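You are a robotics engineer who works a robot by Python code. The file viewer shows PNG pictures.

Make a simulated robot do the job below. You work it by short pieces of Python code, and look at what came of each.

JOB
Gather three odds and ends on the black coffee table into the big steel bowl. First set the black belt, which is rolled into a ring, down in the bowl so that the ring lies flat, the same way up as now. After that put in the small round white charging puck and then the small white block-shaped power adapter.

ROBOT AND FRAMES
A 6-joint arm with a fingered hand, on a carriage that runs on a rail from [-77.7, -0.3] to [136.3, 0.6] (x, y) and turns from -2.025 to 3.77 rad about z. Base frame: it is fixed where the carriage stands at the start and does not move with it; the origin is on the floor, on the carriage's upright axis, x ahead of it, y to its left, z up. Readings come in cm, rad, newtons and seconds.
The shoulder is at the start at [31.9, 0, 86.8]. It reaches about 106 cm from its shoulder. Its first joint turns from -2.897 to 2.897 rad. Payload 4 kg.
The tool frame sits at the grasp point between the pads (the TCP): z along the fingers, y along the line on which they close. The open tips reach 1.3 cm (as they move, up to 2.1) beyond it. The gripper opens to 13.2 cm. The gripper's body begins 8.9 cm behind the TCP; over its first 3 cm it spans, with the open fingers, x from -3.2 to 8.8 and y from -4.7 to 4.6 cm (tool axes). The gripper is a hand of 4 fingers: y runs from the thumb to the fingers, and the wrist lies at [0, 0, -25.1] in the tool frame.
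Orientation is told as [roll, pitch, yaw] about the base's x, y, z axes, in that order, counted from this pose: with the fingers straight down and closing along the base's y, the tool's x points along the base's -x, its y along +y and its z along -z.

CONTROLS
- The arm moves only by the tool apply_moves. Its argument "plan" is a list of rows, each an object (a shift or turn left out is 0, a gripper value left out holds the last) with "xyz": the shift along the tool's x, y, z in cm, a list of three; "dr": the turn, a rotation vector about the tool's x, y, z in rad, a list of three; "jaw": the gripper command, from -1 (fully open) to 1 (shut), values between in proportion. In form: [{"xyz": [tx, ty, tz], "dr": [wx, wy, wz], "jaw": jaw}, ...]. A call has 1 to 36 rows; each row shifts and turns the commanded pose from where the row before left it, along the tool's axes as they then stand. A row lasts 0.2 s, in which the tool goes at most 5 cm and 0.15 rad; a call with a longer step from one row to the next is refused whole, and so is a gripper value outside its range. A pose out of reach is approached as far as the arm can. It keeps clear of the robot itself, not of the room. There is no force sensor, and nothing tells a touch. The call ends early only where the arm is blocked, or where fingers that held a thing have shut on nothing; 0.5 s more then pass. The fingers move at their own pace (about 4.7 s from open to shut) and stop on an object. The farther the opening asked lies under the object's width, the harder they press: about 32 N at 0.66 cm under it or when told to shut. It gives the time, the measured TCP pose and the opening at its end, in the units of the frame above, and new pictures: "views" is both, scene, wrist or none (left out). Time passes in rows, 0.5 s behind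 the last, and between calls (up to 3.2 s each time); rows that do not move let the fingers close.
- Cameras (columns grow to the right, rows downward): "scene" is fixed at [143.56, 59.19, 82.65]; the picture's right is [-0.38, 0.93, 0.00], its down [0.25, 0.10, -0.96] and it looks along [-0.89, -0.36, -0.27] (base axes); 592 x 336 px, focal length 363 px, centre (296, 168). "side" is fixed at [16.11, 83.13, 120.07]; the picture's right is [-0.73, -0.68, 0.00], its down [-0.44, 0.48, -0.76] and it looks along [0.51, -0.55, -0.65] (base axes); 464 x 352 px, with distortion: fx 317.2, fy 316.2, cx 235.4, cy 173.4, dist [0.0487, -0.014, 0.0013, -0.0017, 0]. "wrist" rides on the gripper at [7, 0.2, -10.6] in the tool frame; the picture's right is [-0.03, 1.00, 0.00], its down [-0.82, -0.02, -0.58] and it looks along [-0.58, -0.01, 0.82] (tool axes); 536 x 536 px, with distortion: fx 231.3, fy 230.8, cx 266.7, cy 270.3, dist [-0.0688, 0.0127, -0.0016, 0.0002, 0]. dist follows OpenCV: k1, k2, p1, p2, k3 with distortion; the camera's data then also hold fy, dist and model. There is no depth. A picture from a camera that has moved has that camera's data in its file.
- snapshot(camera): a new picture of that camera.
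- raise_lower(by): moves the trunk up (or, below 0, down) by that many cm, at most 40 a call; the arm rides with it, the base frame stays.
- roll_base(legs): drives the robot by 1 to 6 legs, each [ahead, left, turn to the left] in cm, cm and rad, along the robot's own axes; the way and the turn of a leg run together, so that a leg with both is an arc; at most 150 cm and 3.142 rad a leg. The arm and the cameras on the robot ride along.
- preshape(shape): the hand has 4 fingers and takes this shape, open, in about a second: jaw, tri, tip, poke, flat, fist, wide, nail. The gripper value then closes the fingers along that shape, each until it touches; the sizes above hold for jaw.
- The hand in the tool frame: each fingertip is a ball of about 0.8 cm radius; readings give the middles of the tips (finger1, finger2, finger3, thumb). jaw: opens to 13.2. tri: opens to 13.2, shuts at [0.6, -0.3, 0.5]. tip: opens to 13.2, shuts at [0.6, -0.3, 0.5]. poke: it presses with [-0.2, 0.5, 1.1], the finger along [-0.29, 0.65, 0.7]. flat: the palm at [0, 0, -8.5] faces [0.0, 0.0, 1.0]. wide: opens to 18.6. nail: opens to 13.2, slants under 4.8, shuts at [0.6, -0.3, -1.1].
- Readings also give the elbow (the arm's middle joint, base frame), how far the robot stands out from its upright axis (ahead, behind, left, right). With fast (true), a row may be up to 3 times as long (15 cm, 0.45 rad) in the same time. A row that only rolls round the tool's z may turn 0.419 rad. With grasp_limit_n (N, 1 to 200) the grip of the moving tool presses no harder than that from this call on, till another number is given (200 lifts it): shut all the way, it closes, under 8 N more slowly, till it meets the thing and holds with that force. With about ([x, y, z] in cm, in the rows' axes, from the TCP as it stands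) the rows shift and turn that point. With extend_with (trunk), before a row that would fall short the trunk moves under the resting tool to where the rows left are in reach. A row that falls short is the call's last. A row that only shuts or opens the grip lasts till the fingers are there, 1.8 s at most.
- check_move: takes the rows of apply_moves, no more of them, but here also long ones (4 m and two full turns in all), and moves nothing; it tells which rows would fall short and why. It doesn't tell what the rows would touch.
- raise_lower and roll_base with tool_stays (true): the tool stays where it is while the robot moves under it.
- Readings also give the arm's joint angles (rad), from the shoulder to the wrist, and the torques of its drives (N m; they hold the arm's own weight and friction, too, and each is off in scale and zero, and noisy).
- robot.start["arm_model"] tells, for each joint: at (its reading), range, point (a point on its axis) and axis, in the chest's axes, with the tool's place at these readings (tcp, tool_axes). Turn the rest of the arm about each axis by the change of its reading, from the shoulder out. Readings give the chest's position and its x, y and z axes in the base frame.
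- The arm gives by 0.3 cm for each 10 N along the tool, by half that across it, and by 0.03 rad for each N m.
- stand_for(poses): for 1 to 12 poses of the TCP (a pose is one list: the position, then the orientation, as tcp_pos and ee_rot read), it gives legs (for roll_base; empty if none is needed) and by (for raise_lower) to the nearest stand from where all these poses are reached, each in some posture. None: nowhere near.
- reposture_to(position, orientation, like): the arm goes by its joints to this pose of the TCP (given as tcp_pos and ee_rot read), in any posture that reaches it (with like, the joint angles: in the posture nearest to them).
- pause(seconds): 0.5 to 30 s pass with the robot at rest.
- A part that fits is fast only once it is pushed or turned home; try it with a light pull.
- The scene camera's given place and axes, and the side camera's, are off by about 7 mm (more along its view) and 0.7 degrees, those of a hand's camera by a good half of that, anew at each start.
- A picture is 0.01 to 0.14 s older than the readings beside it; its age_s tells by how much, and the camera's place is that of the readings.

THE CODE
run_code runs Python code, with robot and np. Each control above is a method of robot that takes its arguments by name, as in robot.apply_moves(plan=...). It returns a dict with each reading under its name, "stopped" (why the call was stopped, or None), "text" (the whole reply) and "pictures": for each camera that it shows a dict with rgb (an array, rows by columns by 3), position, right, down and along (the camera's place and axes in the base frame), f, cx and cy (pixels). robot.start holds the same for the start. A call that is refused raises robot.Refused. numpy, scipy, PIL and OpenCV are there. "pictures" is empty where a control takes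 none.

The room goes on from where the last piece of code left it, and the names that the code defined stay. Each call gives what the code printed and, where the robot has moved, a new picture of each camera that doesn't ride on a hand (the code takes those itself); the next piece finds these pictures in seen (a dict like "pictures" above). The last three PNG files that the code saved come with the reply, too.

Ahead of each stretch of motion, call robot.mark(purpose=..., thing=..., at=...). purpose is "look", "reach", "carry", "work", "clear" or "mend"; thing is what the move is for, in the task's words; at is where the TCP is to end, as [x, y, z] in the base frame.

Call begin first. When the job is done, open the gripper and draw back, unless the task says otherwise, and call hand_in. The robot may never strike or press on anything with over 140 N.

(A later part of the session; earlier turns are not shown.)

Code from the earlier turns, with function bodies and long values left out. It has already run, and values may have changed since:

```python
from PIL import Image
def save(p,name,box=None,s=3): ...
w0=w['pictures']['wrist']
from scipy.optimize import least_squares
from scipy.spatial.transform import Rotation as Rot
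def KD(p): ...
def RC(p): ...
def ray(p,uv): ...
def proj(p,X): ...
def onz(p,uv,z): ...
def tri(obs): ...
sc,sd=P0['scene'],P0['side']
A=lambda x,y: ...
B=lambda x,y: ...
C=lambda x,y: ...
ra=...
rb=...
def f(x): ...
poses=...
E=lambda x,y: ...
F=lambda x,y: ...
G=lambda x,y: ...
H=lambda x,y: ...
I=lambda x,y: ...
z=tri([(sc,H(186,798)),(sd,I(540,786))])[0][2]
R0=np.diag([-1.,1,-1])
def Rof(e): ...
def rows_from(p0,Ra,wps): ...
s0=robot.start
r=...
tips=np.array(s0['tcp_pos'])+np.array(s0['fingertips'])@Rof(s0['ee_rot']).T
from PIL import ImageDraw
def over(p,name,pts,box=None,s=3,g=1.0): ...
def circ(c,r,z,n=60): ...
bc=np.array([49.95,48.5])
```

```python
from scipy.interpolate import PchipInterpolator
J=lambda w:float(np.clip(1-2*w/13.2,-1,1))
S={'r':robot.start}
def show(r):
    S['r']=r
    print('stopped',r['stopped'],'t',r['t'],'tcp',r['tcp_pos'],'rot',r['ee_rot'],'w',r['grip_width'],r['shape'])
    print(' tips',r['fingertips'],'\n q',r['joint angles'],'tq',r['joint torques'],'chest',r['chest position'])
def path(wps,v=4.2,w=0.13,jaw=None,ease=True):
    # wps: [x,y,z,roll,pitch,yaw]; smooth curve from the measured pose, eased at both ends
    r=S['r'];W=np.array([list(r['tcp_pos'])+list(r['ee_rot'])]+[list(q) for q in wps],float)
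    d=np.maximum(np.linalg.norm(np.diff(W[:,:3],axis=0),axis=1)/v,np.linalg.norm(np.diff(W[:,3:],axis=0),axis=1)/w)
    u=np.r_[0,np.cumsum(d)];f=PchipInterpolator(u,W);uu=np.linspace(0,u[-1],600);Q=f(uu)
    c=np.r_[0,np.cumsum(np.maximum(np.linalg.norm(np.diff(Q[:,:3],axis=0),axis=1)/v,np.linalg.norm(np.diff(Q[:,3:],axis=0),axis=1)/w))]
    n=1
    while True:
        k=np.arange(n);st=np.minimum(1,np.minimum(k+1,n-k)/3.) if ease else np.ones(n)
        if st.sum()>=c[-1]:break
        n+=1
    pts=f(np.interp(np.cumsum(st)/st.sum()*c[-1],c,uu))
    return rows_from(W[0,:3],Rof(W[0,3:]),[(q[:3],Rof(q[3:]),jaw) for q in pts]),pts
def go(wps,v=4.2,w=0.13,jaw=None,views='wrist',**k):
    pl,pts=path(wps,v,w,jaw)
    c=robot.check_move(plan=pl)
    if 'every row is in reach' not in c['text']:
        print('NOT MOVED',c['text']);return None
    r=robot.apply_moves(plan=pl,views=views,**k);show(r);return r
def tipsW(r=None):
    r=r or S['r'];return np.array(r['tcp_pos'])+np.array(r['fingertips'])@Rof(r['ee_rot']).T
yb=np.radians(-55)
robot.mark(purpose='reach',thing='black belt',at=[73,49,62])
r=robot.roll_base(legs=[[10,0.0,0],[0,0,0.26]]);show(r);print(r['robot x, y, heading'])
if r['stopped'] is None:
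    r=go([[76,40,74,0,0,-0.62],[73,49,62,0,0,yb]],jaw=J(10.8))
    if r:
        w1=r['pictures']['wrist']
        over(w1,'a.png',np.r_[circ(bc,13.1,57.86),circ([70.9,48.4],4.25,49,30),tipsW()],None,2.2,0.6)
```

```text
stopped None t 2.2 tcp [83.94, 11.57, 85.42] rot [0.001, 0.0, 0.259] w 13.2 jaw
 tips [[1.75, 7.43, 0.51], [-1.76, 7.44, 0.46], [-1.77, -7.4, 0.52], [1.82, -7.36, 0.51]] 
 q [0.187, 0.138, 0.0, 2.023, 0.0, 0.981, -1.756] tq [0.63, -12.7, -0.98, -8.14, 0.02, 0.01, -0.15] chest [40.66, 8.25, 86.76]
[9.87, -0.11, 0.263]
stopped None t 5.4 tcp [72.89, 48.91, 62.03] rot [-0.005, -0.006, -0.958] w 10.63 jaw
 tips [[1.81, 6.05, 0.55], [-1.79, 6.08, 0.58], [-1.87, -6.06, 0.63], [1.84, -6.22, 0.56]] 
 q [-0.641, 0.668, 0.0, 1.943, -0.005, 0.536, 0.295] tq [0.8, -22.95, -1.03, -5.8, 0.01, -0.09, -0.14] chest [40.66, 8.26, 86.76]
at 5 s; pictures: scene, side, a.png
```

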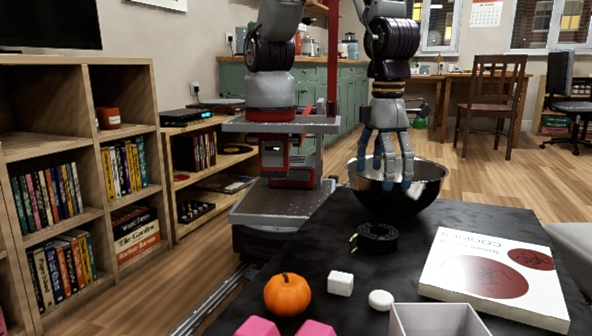

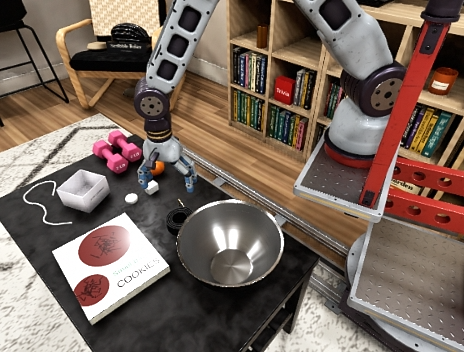

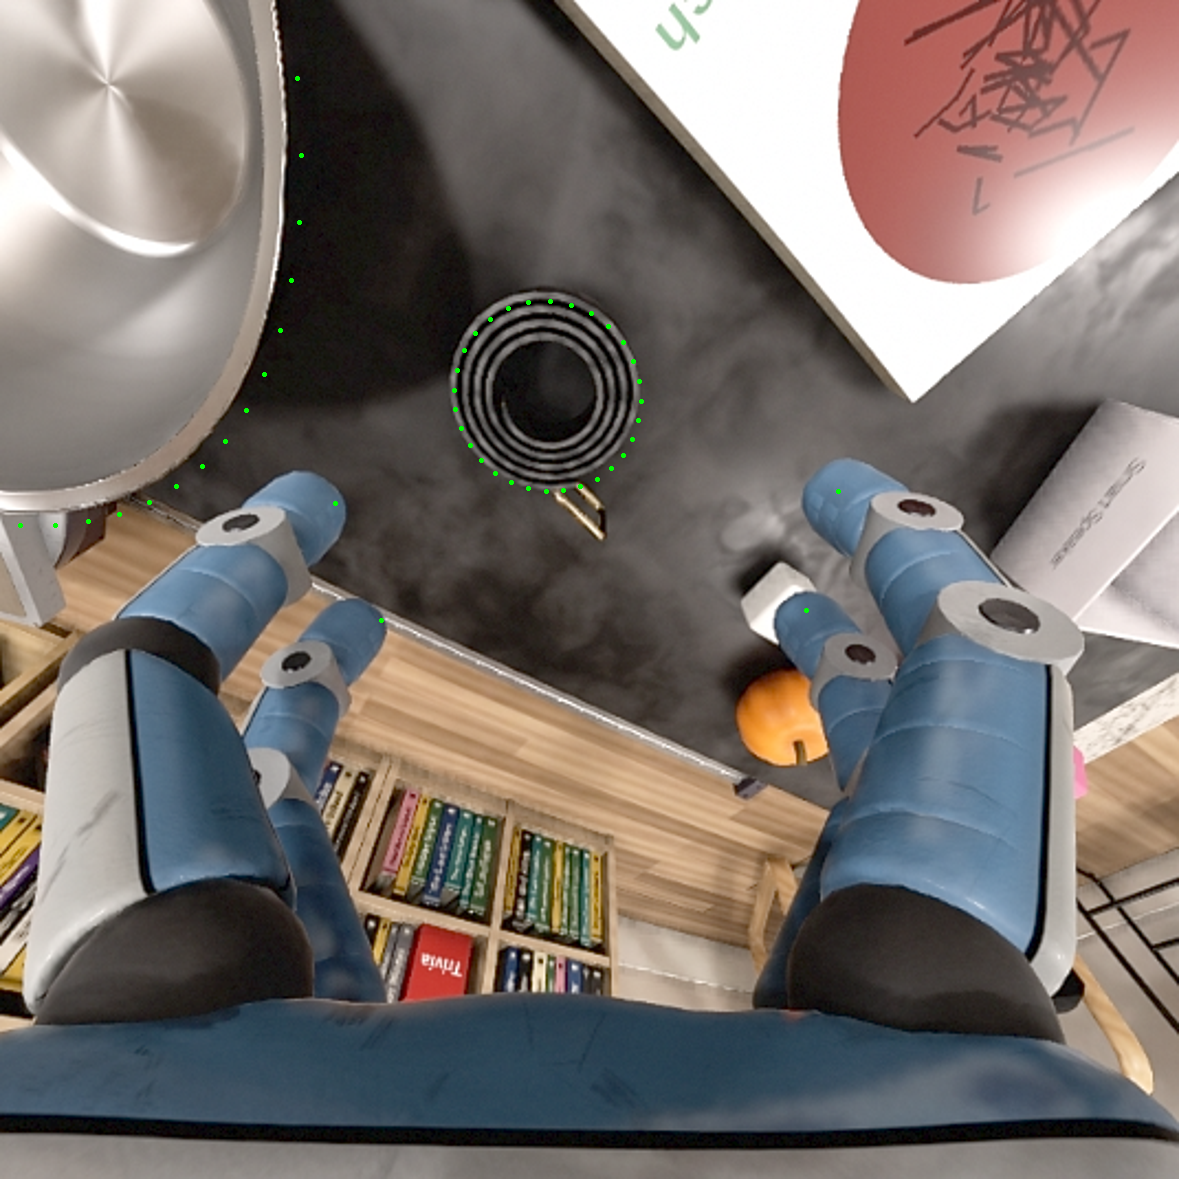

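```python
r1=S['r'];sc1,sd1=seen['scene'],seen['side']
over(sc1,'a.png',tipsW(),(340,90,440,200),9,0.7);over(sd1,'b.png',tipsW(),(120,110,220,210),10,0.7)
over(w1,'c.png',tipsW(),(90,120,420,320),4.5,0.6)
```

```text
at 5 s; pictures: a.png, b.png, c.png
```

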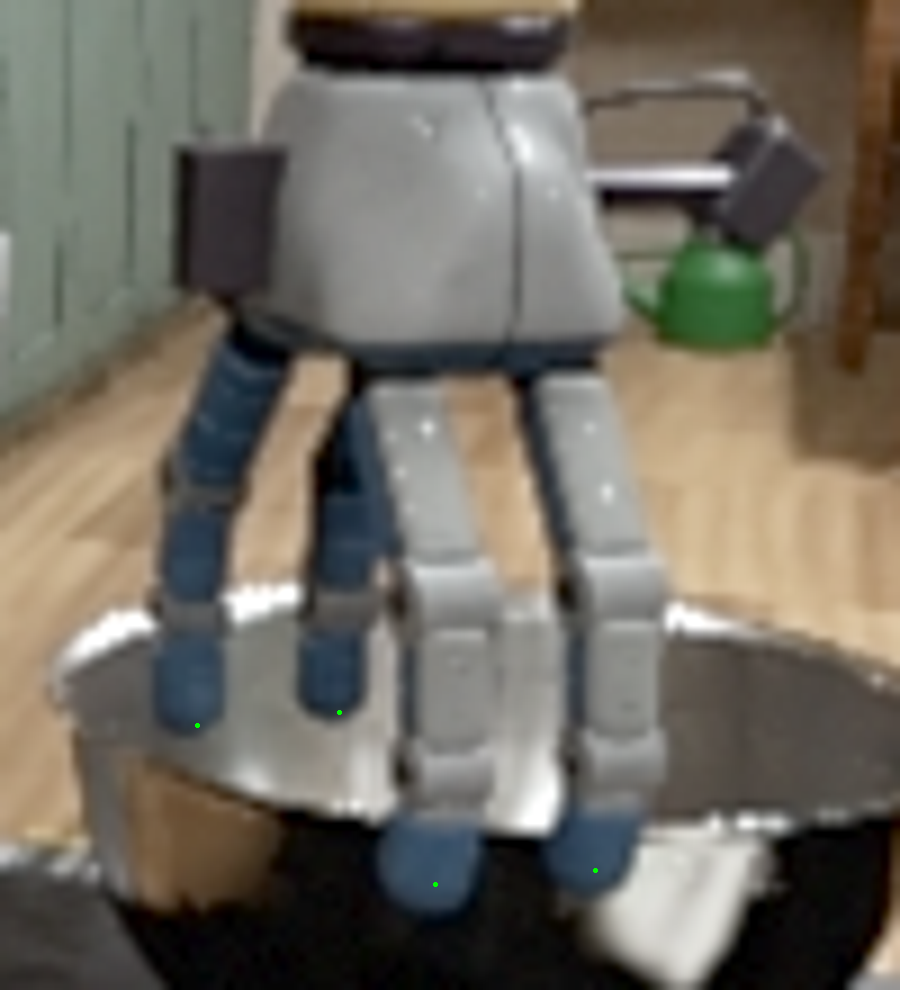

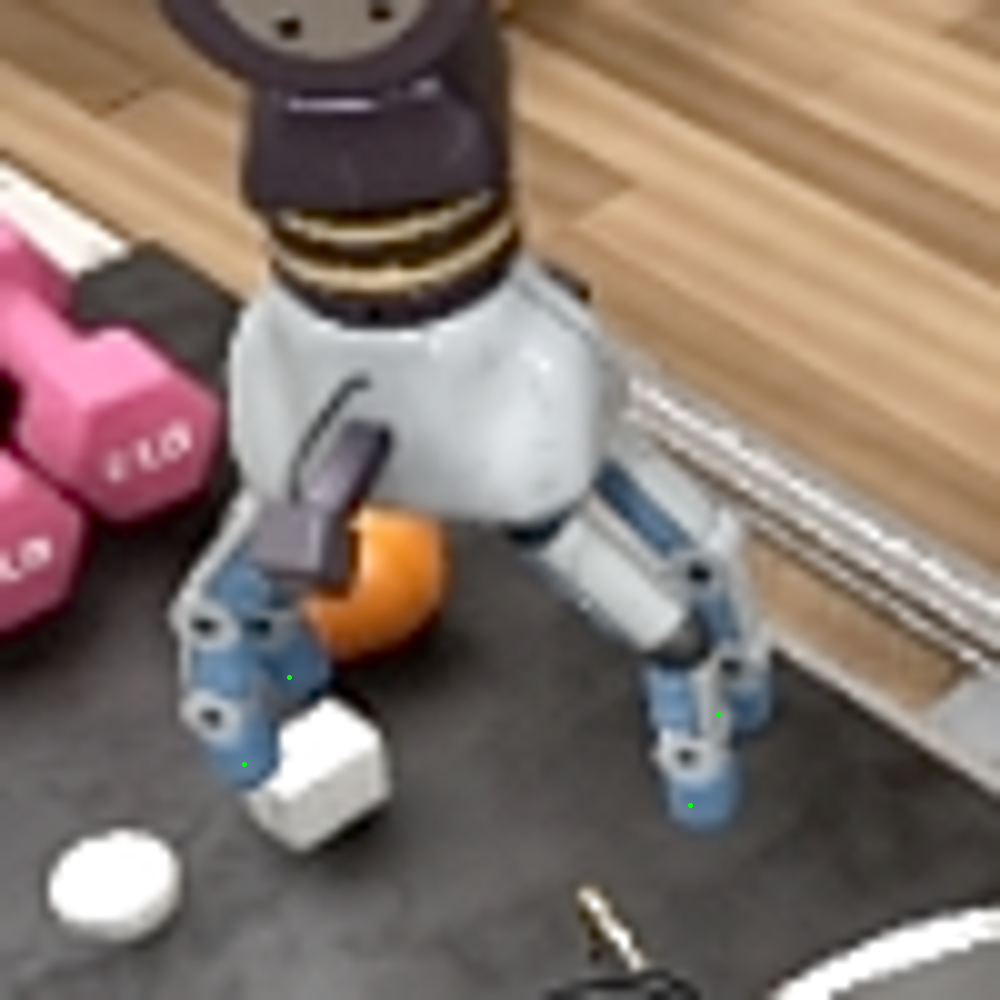

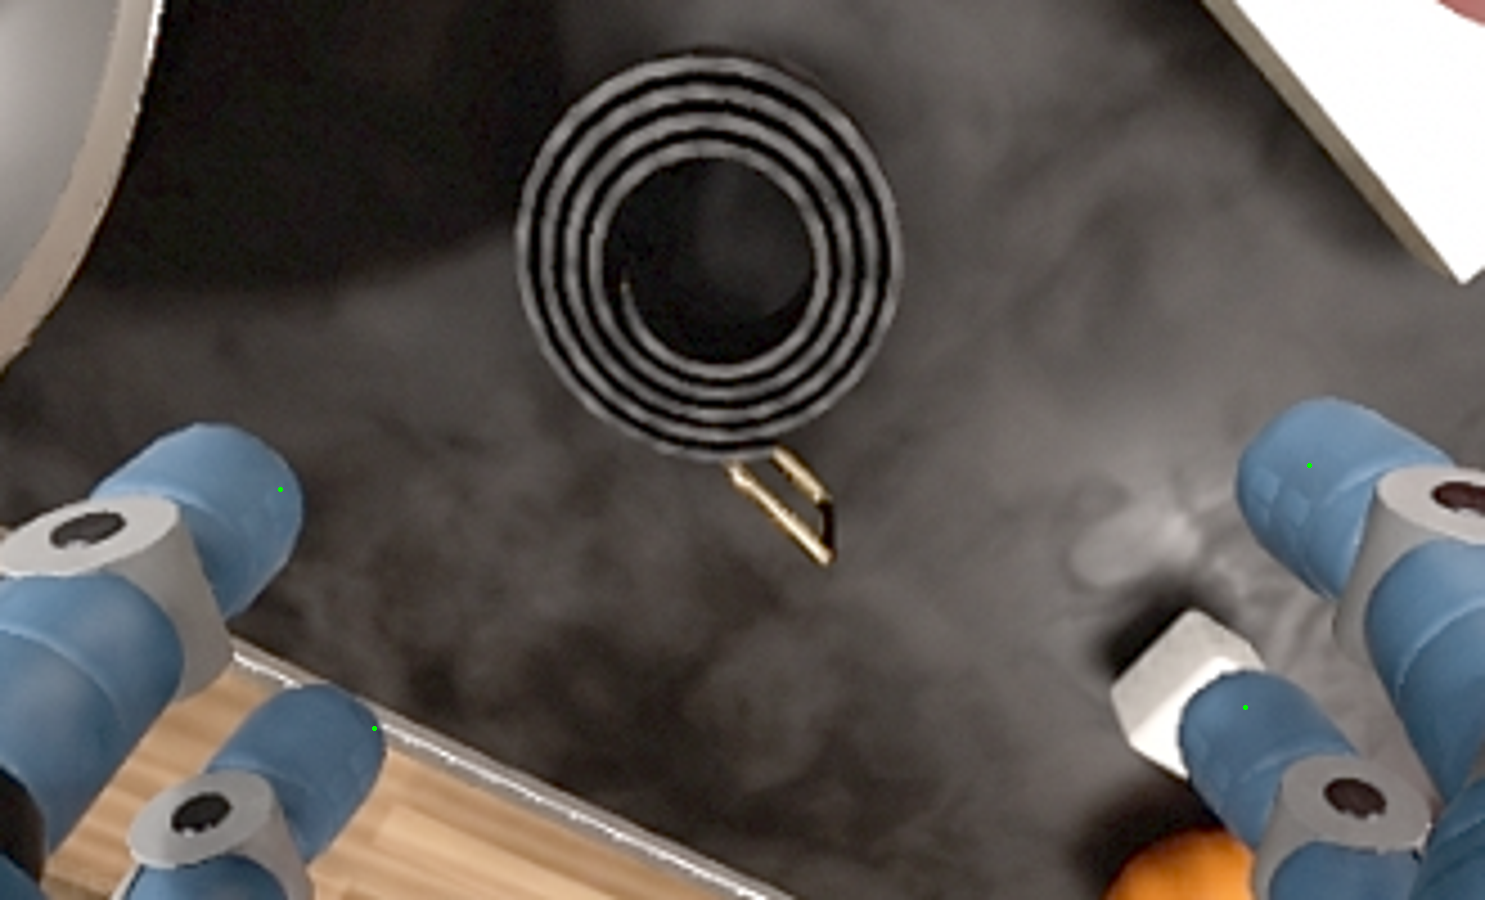

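```python
def px(box,s): return lambda x,y:(box[0]+x/s-.5,box[1]+y/s-.5)
a1=px((340,90),9);b1=px((120,110),10);c1=px((90,120),4.5);a0=px((95,0),10);b0=px((260,0),12);W1=px((0,0),2.2)
T0=tipsW(robot.start);T1=tipsW(r1)
known=[]
for cam,p,T,f,l in [('sc',sc,T0,a0,[(790,558),(682,553),(190,560),(313,563)]),('sd',sd,T0,b0,[(322,582),(207,550),(526,412),(640,440)]),
  ('sc',sc,T1,a1,[(592,860),(430,875),(190,701),(333,688)]),('sd',sd,T1,b1,[(247,758),(298,668),(742,705),(702,799)]),
  ('w',w1,T1,c1,[(1322,485),(1245,735),(322,748),(218,510)]),('w',w0,T0,C,[(819,456),(773,567),(281,576),(230,468)])]:
    for X,q in zip(T,l): known.append((cam,p,X,f(*q)))
feat={'belt':[('sc',sc,E(612,370)),('sd',sd,F(778,573)),('w',w1,c1(710,264))],
 'buckle':[('sc',sc,E(210,500)),('sd',sd,F(763,350)),('w',w1,c1(826,556)),('w',w0,C(1051,337))],
 'buckle_lo':[('sc',sc,E(222,672)),('w',w1,c1(825,502)),('w',w0,C(1023,329))],
 'book1':[('sc',sc,A(797,606)),('sd',sd,B(274,511)),('w',w1,c1(1464,284))],
 'book2':[('sc',sc,A(877,387)),('sd',sd,B(496,781))],
 'stem':[('sc',sc,A(257,573)),('sd',sd,B(415,234)),('w',w1,W1(801,763))],
 'puck':[('sc',sc,A(645,680)),('sd',sd,B(307,443)),('w',w0,C(1028,451))],
 'adapter':[('sc',sc,A(482,613)),('sd',sd,B(407,387)),('w',w0,C(984,447))],
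 'bowlc':[('sd',sd,B(806,785)),('w',w1,W1(110,85))],
 'tcorner':[('sc',sc,A(476,225)),('sd',sd,B(1248,735))]}
rim=[('sc',sc,u) for u in ra]+[('sd',sd,u) for u in rb]+[('w',w1,W1(*q)) for q in [(277,10),(288,130),(282,250),(262,350),(230,420),(180,474),(110,503),(30,512)]]
CI={'sc':0,'sd':6,'w':12}
def fix(cam,p,x=None):
    x=CAL if x is None else x
    v=x[CI[cam]:CI[cam]+6];R=RC(p);q=dict(p);q['position']=p['position']+R@v[:3]
    R2=R@Rot.from_rotvec(v[3:]).as_matrix();q['right'],q['down'],q['along']=R2.T;return q
def bundle():
    global CAL,PT
    names=list(feat)
    x0=np.r_[np.zeros(18),0,[49.95,48.5,57.86,13.1],np.concatenate([tri([(p,u) for c,p,u in feat[n]])[0] for n in names])]
    def res(x):
        r=[x[0:3]/[.5,.5,.9],x[3:6]/.009,x[6:9]/[.5,.5,.9],x[9:12]/.009,x[12:15]/[.3,.3,.5],x[15:18]/.006,[x[18]/.2]]
        for c,p,X,u in known: r.append((proj(fix(c,p,x),X+[0,0,x[18]])[0]-u)/(2.0 if c=='w' else .6))
        for i,n in enumerate(names):
            X=x[23+3*i:26+3*i]
            for c,p,u in feat[n]: r.append((proj(fix(c,p,x),X)[0]-u)/(1.2 if c=='w' else .5))
            if n=='bowlc': r.append((X[:2]-x[19:21])/.05)
        for c,p,u in rim:
            X=onz(fix(c,p,x),u,x[21]);r.append([(np.hypot(*(X[:2]-x[19:21]))-x[22])/(.5 if c=='sc' else .15)])
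        return np.concatenate(r)
    s=least_squares(res,x0,loss='soft_l1');CAL=s.x
    print('cost',s.cost,len(s.fun));print(CAL[:18].reshape(3,6)*[1,1,1,57.3,57.3,57.3],CAL[18:23])
    PT={n:CAL[23+3*i:26+3*i] for i,n in enumerate(names)}
    for n in PT:print(n,PT[n])
bundle()
wf=fix('w',w1)
o=np.array([onz(wf,c1(*q),PT['belt'][2]) for q in [(515,245),(570,110),(705,53),(845,110),(903,255),(850,400),(715,463),(575,400)]])
s=least_squares(lambda x:np.hypot(*(o[:,:2]-x[:2]).T)-x[2],[71,48,4]);print('outer',s.x,s.fun)
o=np.array([onz(wf,c1(*q),PT['belt'][2]) for q in [(603,255),(635,185),(708,158),(785,188),(814,260),(785,335),(712,365)]])
s=least_squares(lambda x:np.hypot(*(o[:,:2]-x[:2]).T)-x[2],[71,48,4]);print('inner',s.x,s.fun)
```

```text
cost 24.309900188969117 163
[[ 0.15 -0.41 -0.28 -0.55 -0.08  0.14]
 [-0.46 -0.03 -0.46 -0.14  0.17 -0.09]
 [ 0.34 -0.35  0.75 -0.49 -0.   -0.17]] [ 0.04 50.09 48.67 57.32 13.12]
belt [70.97 48.69 48.46]
buckle [77.27 44.02 48.4 ]
buckle_lo [77.14 44.19 45.5 ]
book1 [85.74 58.12 47.47]
book2 [60.93 60.7  47.29]
stem [97.59 38.34 51.31]
puck [90.98 52.75 45.86]
adapter [89.96 45.55 46.6 ]
bowlc [50.08 48.67 44.78]
tcorner [34.2  29.52 44.64]
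outer [71.08 48.48  4.32] [-0.07 -0.03  0.04  0.09 -0.07 -0.08  0.11  0.02]
inner [70.96 48.68  2.26] [ 0.06 -0.02 -0.07  0.05  0.03 -0.02 -0.03]
at 5 s; pictures: none, as the robot has not moved
```

```python
robot.mark(purpose='reach',thing='black belt',at=[71.05,48.55,47.5])
r=go([[72.3,48.8,55,0,0,yb],[71.35,48.6,51,0,0,yb],[71.05,48.55,47.5,0,0,yb]],v=2.6)
if r and r['stopped'] is None and np.linalg.norm(np.array(r['tcp_pos'])-[71.05,48.55,47.5])<0.5:
    w2=r['pictures']['wrist']
    r=robot.apply_moves(plan=[{'jaw':1.0}],grasp_limit_n=16,views='wrist');show(r)
    w3=r['pictures']['wrist'];rg=r
    over(fix('w',w2),'a.png',np.r_[circ([71.05,48.55],4.32,48.45,30),],None,2,0.6)
    over(fix('w',w3),'b.png',np.r_[circ([71.05,48.55],4.32,48.45,30),tipsW()],None,2,0.6)
    p=robot.snapshot(camera='scene')['pictures']['scene'];over(fix('sc',p),'c.png',tipsW(),(330,140,460,270),8,0.5)
```

```text
stopped None t 7.3 tcp [71.08, 48.76, 47.39] rot [0.005, 0.003, -0.958] w 10.63 jaw
 tips [[1.81, 6.05, 0.55], [-1.79, 6.08, 0.58], [-1.87, -6.06, 0.63], [1.84, -6.22, 0.56]] 
 q [-0.665, 0.956, 0.0, 1.93, 0.003, 0.248, 0.312] tq [0.34, -24.66, -1.01, -3.82, 0.04, -0.07, -0.13] chest [40.66, 8.26, 86.76]
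stopped None t 9.7 tcp [71.09, 48.74, 47.39] rot [0.005, 0.003, -0.958] w 7.29 jaw
 tips [[1.72, 4.41, 0.52], [-1.75, 4.39, 0.47], [-1.83, -4.49, 0.5], [1.92, -4.49, 0.51]] 
 q [-0.665, 0.956, 0.0, 1.93, 0.003, 0.248, 0.311] tq [0.3, -24.17, -0.9, -3.74, -0.03, -0.01, -0.09] chest [40.66, 8.26, 86.76]
at 10 s; pictures: scene, side, a.png, b.png, c.png
```

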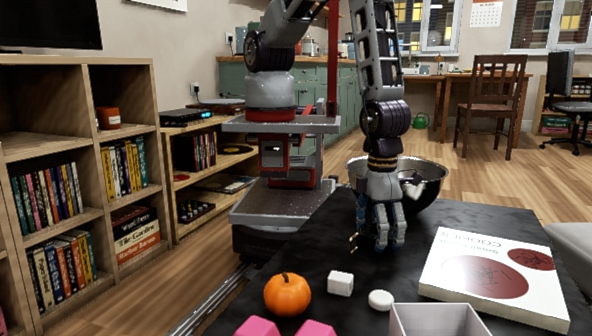

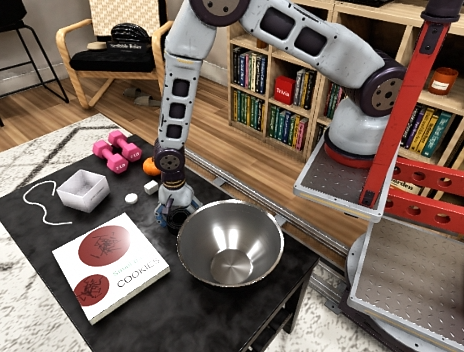

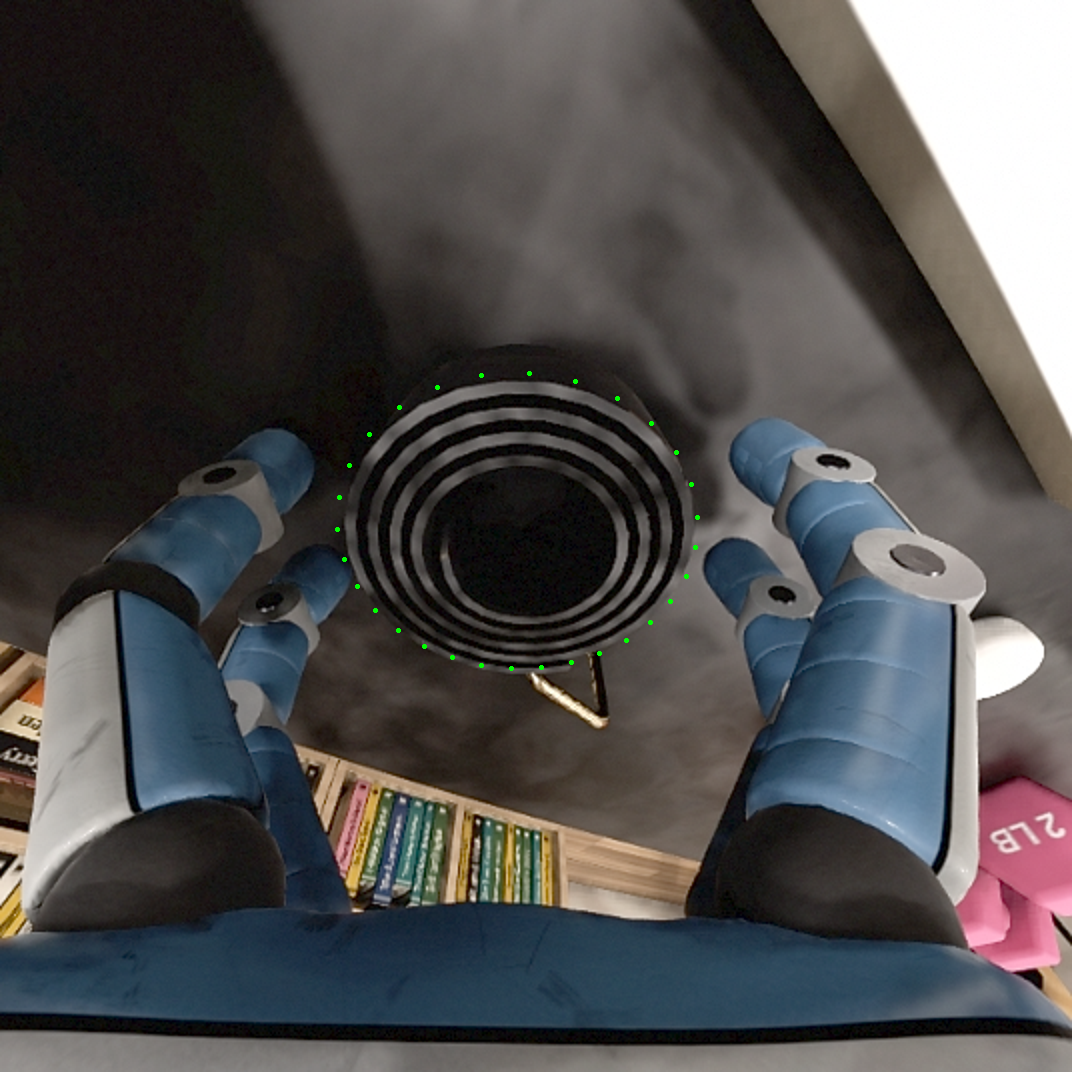

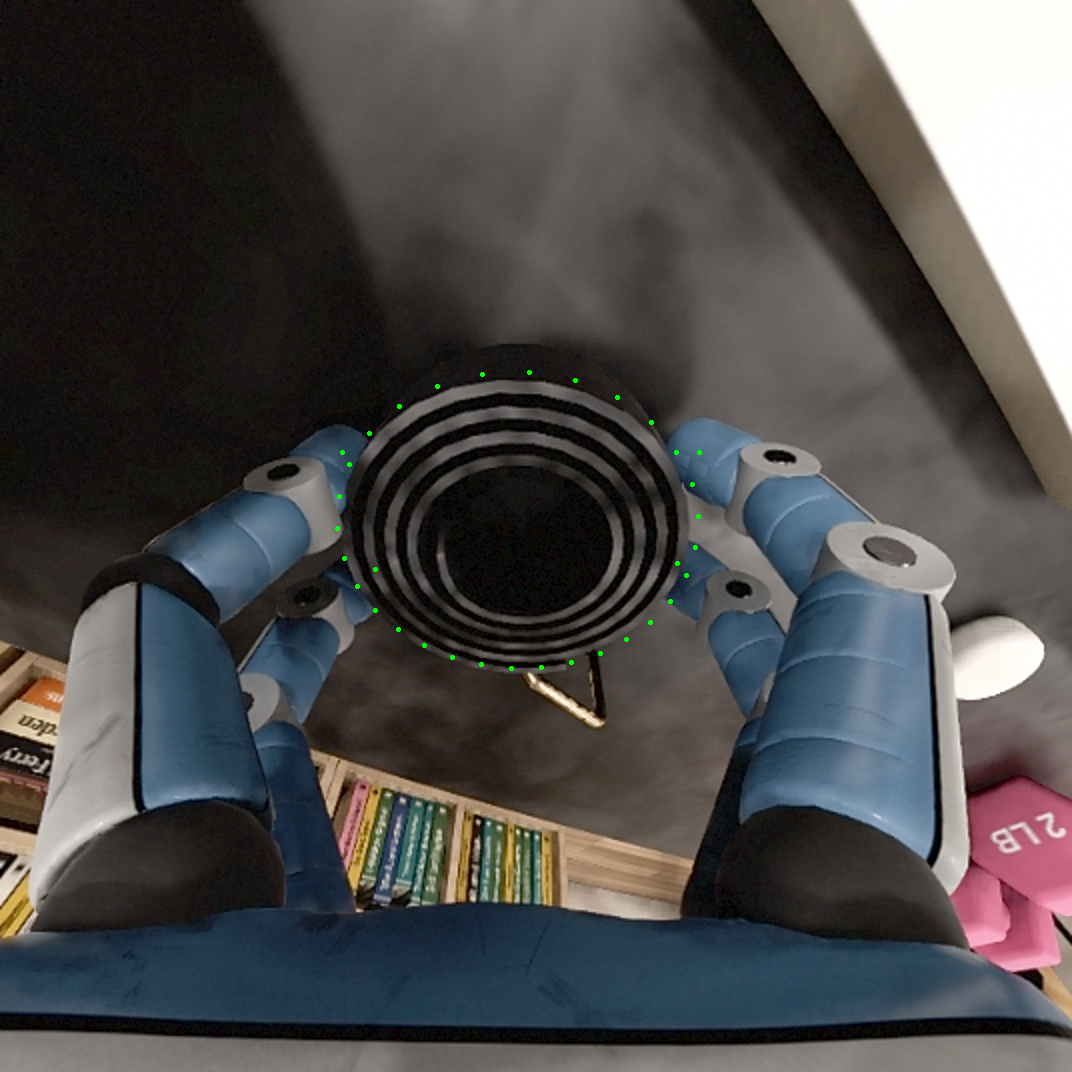

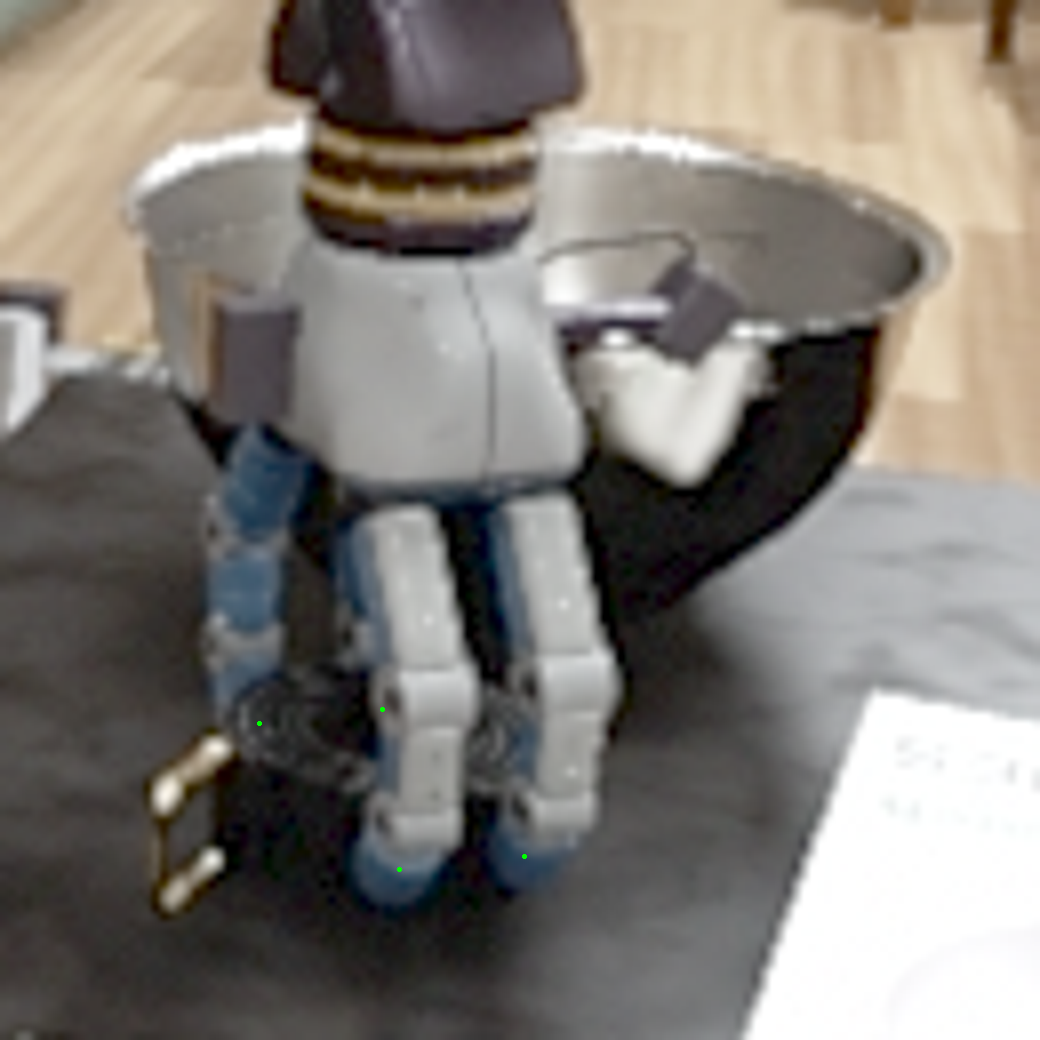

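```python
robot.mark(purpose='carry',thing='black belt',at=[48.95,49.5,48.0])
r=go([[71.7,48.8,53,0,0,yb],[71.5,48.8,61,0,0,yb],[66,48.9,65,0,0,yb],[55,49.3,65,0,0,yb],[49.8,49.5,62,0,0,yb],[48.95,49.5,56,0,0,yb]],v=3.5)
w4=r['pictures']['wrist'];bc=np.array([50.1,48.65])
over(fix('w',w4),'a.png',np.r_[circ(bc,5.5,45.1,40),circ(bc,13.1,57.3)],None,2,0.8)
p=robot.snapshot(camera='side')['pictures']['side'];over(fix('sd',p),'b.png',np.r_[circ(bc,5.5,45.1,40),circ(bc,13.1,57.3),tipsW()],(165,170,305,300),7,0.7)
```

```text
stopped stopped in row 7: the held thing left the tool; the commanded pose is now the measured one t 11.4 tcp [68.11, 48.72, 64.4] rot [0.0, 0.004, -0.958] w 3.22 jaw
 tips [[1.85, 1.91, 0.45], [-1.81, 1.93, 0.53], [-1.78, -1.94, 0.33], [1.88, -2.49, 0.59]] 
 q [-0.714, 0.578, 0.0, 2.044, 0.007, 0.518, 0.356] tq [0.8, -19.75, -0.95, -6.05, 0.0, 0.06, -0.09] chest [40.66, 8.26, 86.76]
at 12 s; pictures: scene, side, a.png, b.png
```

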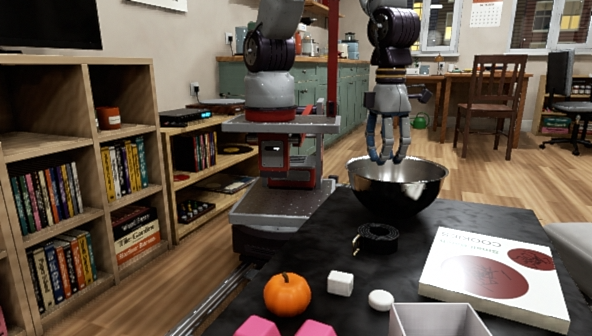

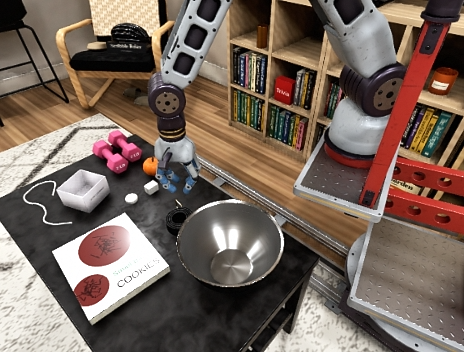

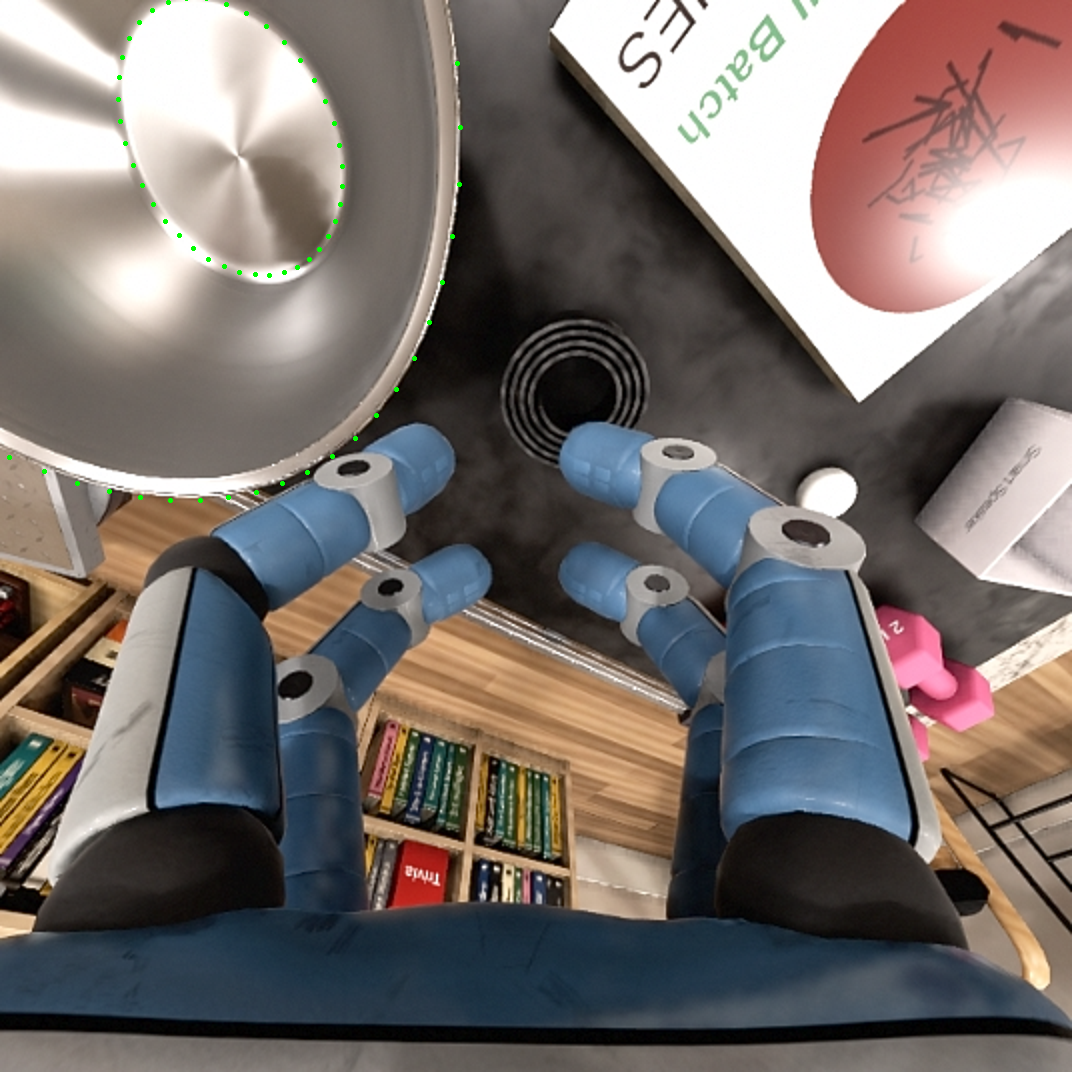

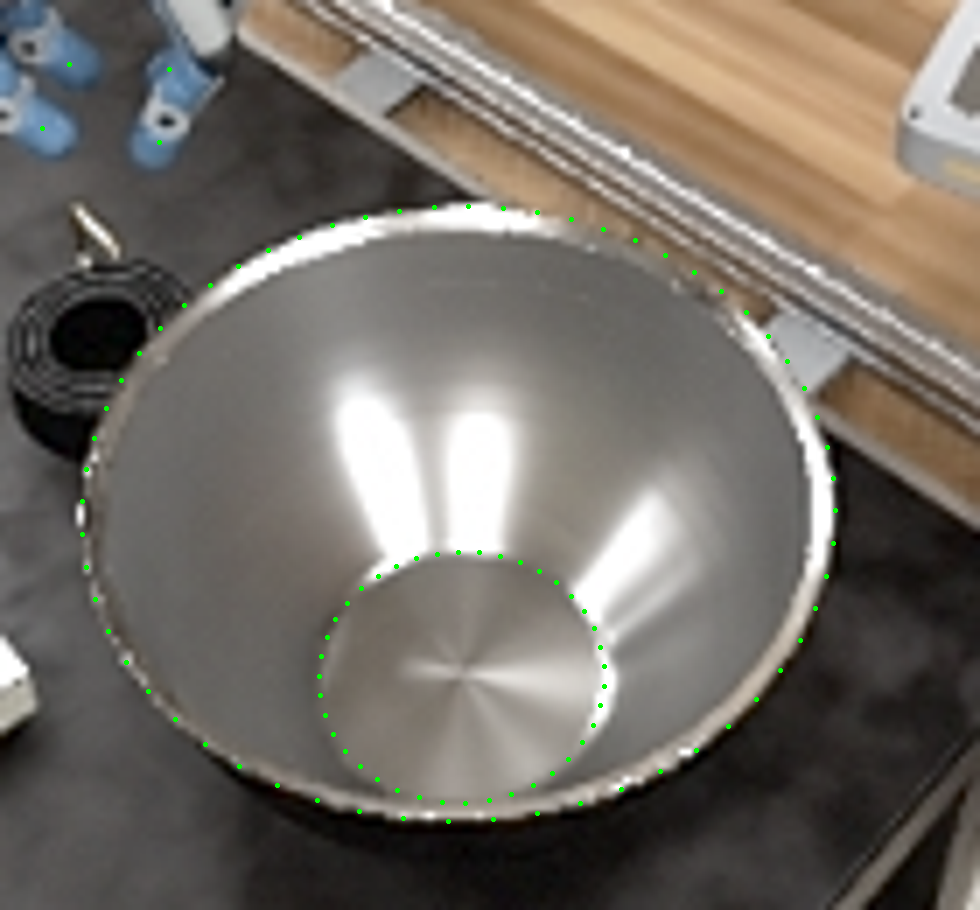

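```python
print(S['r']['text'])
r4=S['r']
def ontool(p,r,uv,x):
    o,d=ray(fix('w',p),uv);R=Rof(r['ee_rot']);o=R.T@(o-r['tcp_pos']);d=R.T@d;return o+d*(x-o[0])/d[0]
for q,x in [((780,457),2.7),((885,552),2.85),((283,471),2.8),((738,589),-.85),((308,596),-.9)]: print('grip',ontool(w3,rg,C(*q),x))
for q,x in [((832,461),2.7),((915,560),2.85),((219,474),2.8)]: print('open',ontool(w2,rg,C(*q),x))
for q,x in [((678,452),2.7),((805,532),2.85),((353,467),2.8)]: print('now',ontool(w4,r4,C(*q),x))
over(fix('w',w4),'a.png',circ([71.05,48.55],4.25,48.45,30),(230,140,350,260),8,0.5)
over(fix('sc',seen['scene']),'b.png',np.r_[circ([71.05,48.55],4.25,48.45,30),[PT['buckle'],PT['buckle_lo']]],(335,205,415,265),13,0.5)
over(fix('w',w3),'c.png',tipsW(rg),(100,160,440,380),4,0.5)
```

```text
t: 11.4
tcp_pos: [68.11, 48.72, 64.4]
ee_rot: [0.0, 0.004, -0.958]
grip_width: 3.22
shape: jaw
fingertips: [[1.85, 1.91, 0.45], [-1.81, 1.93, 0.53], [-1.78, -1.94, 0.33], [1.88, -2.49, 0.59]]
joint angles: [-0.714, 0.578, 0.0, 2.044, 0.007, 0.518, 0.356]
joint torques: [0.8, -19.75, -0.95, -6.05, 0.0, 0.06, -0.09]
elbow: [55.72, 30.42, 120.28]
joints allow a turn about the tool's z of: [2.618, -3.316]
trunk travel left (down, up): [-18.2, 44.6]
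robot x, y, heading: [9.87, -0.12, 0.265]
stands out: [147.8, 110.3, 41.3, 50.5]
chest position: [40.66, 8.26, 86.76]
chest axes: [[0.9661, 0.2583, 0.0], [-0.2583, 0.9661, 0.0], [0.0, 0.0, 1.0]]
stopped in row 7: the held thing left the tool; the commanded pose is now the measured one
grip [ 2.7   5.13 -1.82]
grip [ 2.85  5.13 -5.13]
grip [ 2.8  -4.49 -2.2 ]
grip [-0.85  5.17 -1.71]
grip [-0.9  -5.38 -1.66]
open [ 2.7   6.13 -1.98]
open [ 2.85  5.48 -5.3 ]
open [ 2.8  -5.79 -2.21]
now [ 2.7   3.18 -1.02]
now [ 2.85  4.29 -4.2 ]
now [ 2.8  -3.4  -1.58]
at 12 s; pictures: a.png, b.png, c.png
```

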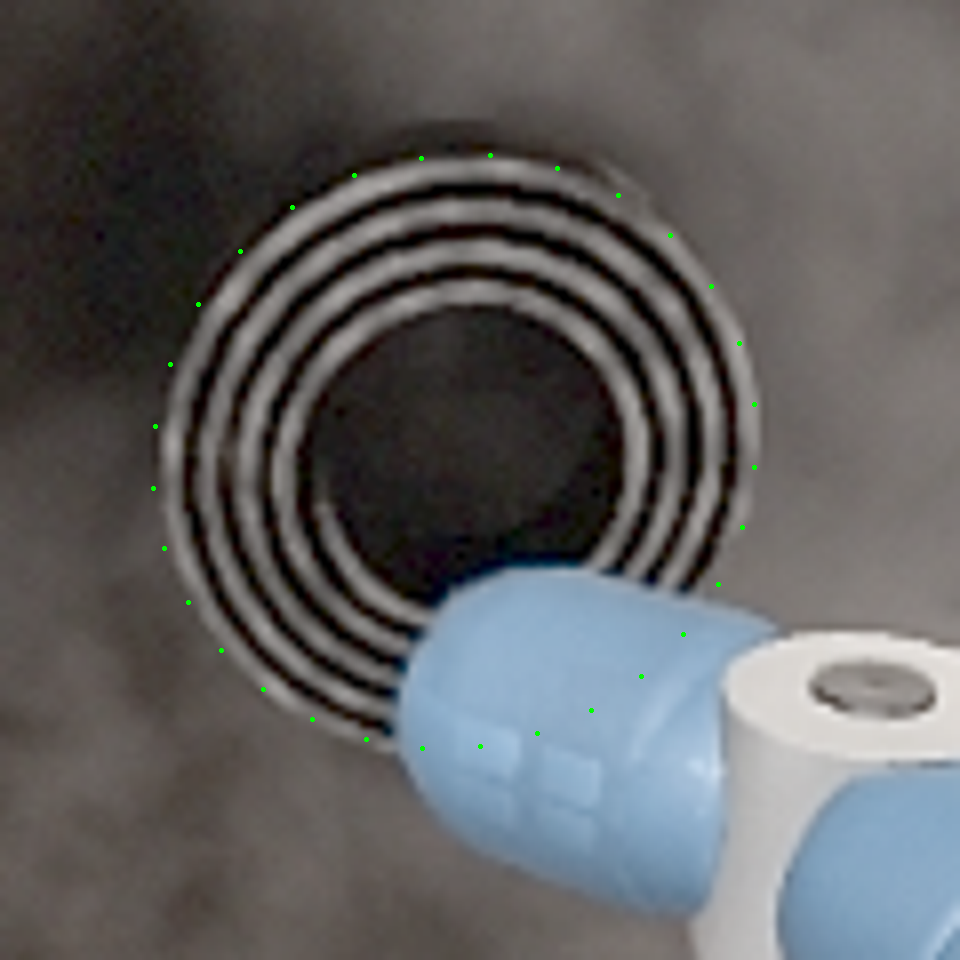

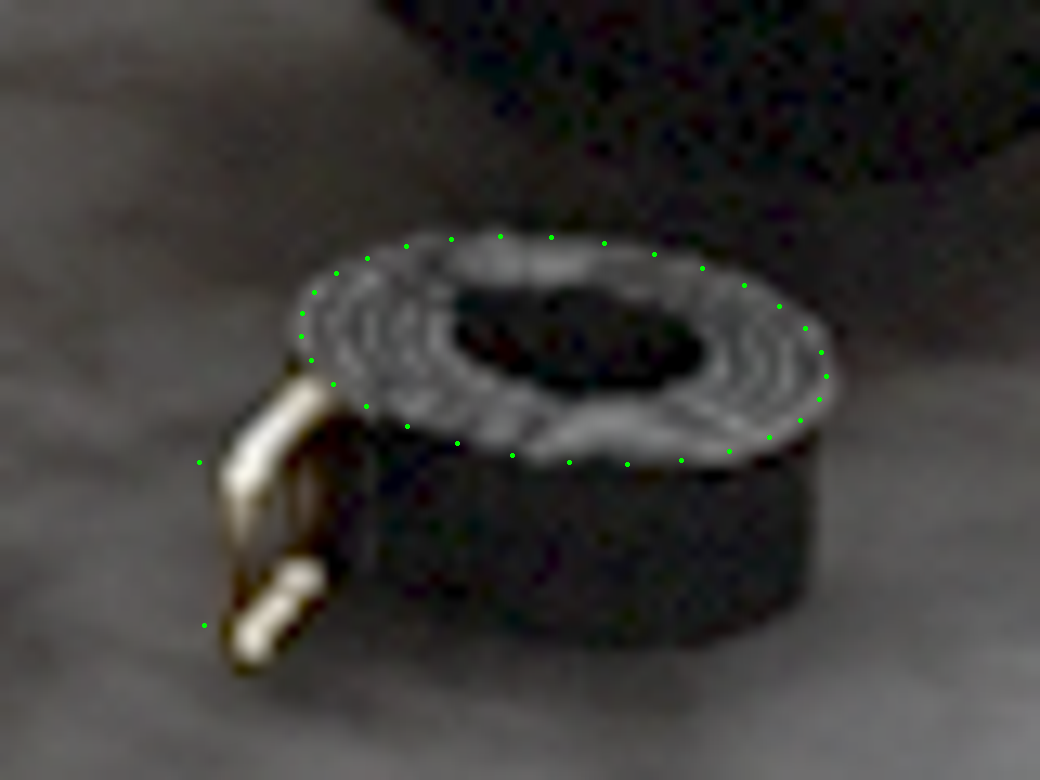

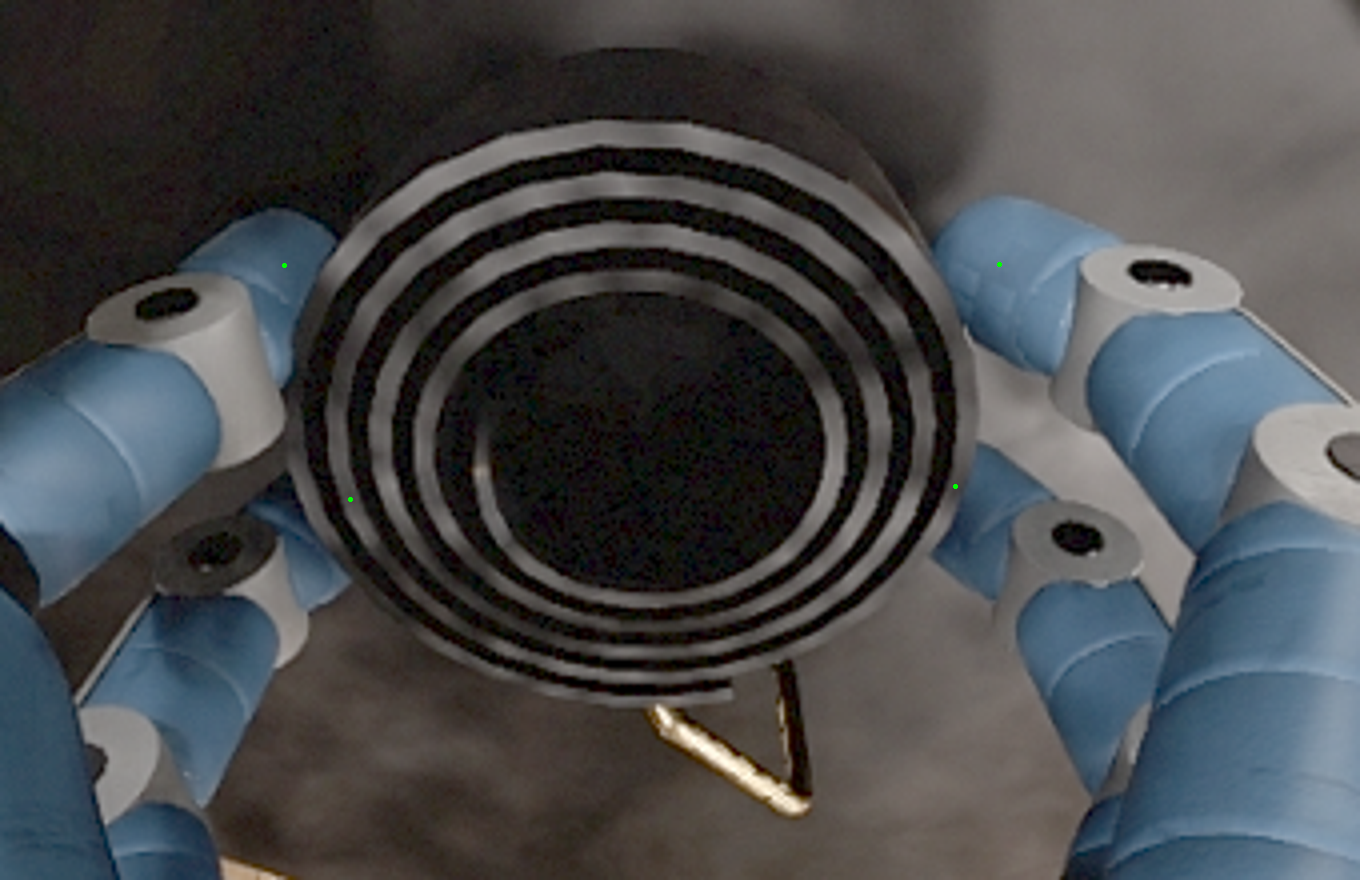

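```python
robot.mark(purpose='mend',thing='black belt',at=[71.1,48.6,47.1])
r=go([[71.8,48.8,60.5,0,0,yb],[72.2,48.8,56,0,0,yb],[71.35,48.65,51.2,0,0,yb]],v=1.0,jaw=J(10.2))
if r['stopped'] is None and r['grip_width']>9.6:
    r=go([[71.1,48.6,47.1,0,0,yb]],v=1.8)
    w5=r['pictures']['wrist']
    r=robot.apply_moves(plan=[{'jaw':1.0}],grasp_limit_n=200);show(r)
    r=robot.apply_moves(plan=[{'jaw':1.0}]*3,views='wrist');show(r)
    w6=r['pictures']['wrist'];rg=r
    over(fix('w',w5),'a.png',[],(100,160,440,380),4,0.5)
    over(fix('w',w6),'b.png',tipsW(),(100,160,440,380),4,0.5)
    print(r['text'])
```

```text
stopped None t 15.8 tcp [71.34, 48.57, 51.17] rot [-0.001, 0.005, -0.958] w 10.13 jaw
 tips [[1.82, 5.93, 0.52], [-1.76, 5.94, 0.44], [-1.72, -5.84, 0.51], [1.93, -5.86, 0.48]] 
 q [-0.66, 0.876, 0.0, 1.953, 0.017, 0.312, 0.291] tq [-0.07, -23.99, -0.98, -3.98, -0.1, -0.11, -0.05] chest [40.65, 8.26, 86.77]
stopped None t 17.0 tcp [70.86, 48.67, 47.07] rot [0.003, -0.005, -0.958] w 10.13 jaw
 tips [[1.82, 5.93, 0.52], [-1.76, 5.94, 0.44], [-1.72, -5.84, 0.51], [1.93, -5.86, 0.48]] 
 q [-0.67, 0.965, 0.0, 1.925, -0.026, 0.248, 0.346] tq [0.13, -25.32, -0.96, -3.61, -0.16, -0.12, -0.07] chest [40.65, 8.26, 86.76]
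stopped None t 19.1 tcp [70.85, 48.64, 47.06] rot [0.003, -0.005, -0.958] w 7.1 jaw
 tips [[1.84, 4.28, 0.51], [-1.82, 4.38, 0.57], [-1.9, -4.33, 0.52], [1.93, -4.43, 0.52]] 
 q [-0.67, 0.965, 0.0, 1.927, -0.026, 0.248, 0.346] tq [0.02, -25.21, -0.9, -4.06, -0.15, -0.09, -0.07] chest [40.66, 8.26, 86.76]
stopped None t 19.8 tcp [70.85, 48.65, 47.06] rot [0.003, -0.005, -0.958] w 7.1 jaw
 tips [[1.84, 4.28, 0.51], [-1.82, 4.38, 0.57], [-1.9, -4.33, 0.52], [1.93, -4.43, 0.52]] 
 q [-0.67, 0.965, 0.0, 1.927, -0.028, 0.248, 0.347] tq [0.36, -25.14, -0.76, -3.83, -0.03, -0.06, -0.08] chest [40.66, 8.26, 86.76]
t: 19.8
tcp_pos: [70.85, 48.65, 47.06]
ee_rot: [0.003, -0.005, -0.958]
grip_width: 7.1
shape: jaw
fingertips: [[1.84, 4.28, 0.51], [-1.82, 4.38, 0.57], [-1.9, -4.33, 0.52], [1.93, -4.43, 0.52]]
joint angles: [-0.67, 0.965, 0.0, 1.927, -0.028, 0.248, 0.347]
joint torques: [0.36, -25.14, -0.76, -3.83, -0.03, -0.06, -0.08]
elbow: [62.93, 38.16, 107.86]
joints allow a turn about the tool's z of: [2.618, -3.316]
trunk travel left (down, up): [-18.2, 44.6]
robot x, y, heading: [9.87, -0.12, 0.265]
stands out: [147.8, 110.3, 40.7, 50.6]
chest position: [40.66, 8.26, 86.76]
chest axes: [[0.966, 0.2584, 0.0], [-0.2584, 0.966, 0.0], [0.0, 0.0, 1.0]]
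at 20 s; pictures: scene, side, a.png, b.png
```

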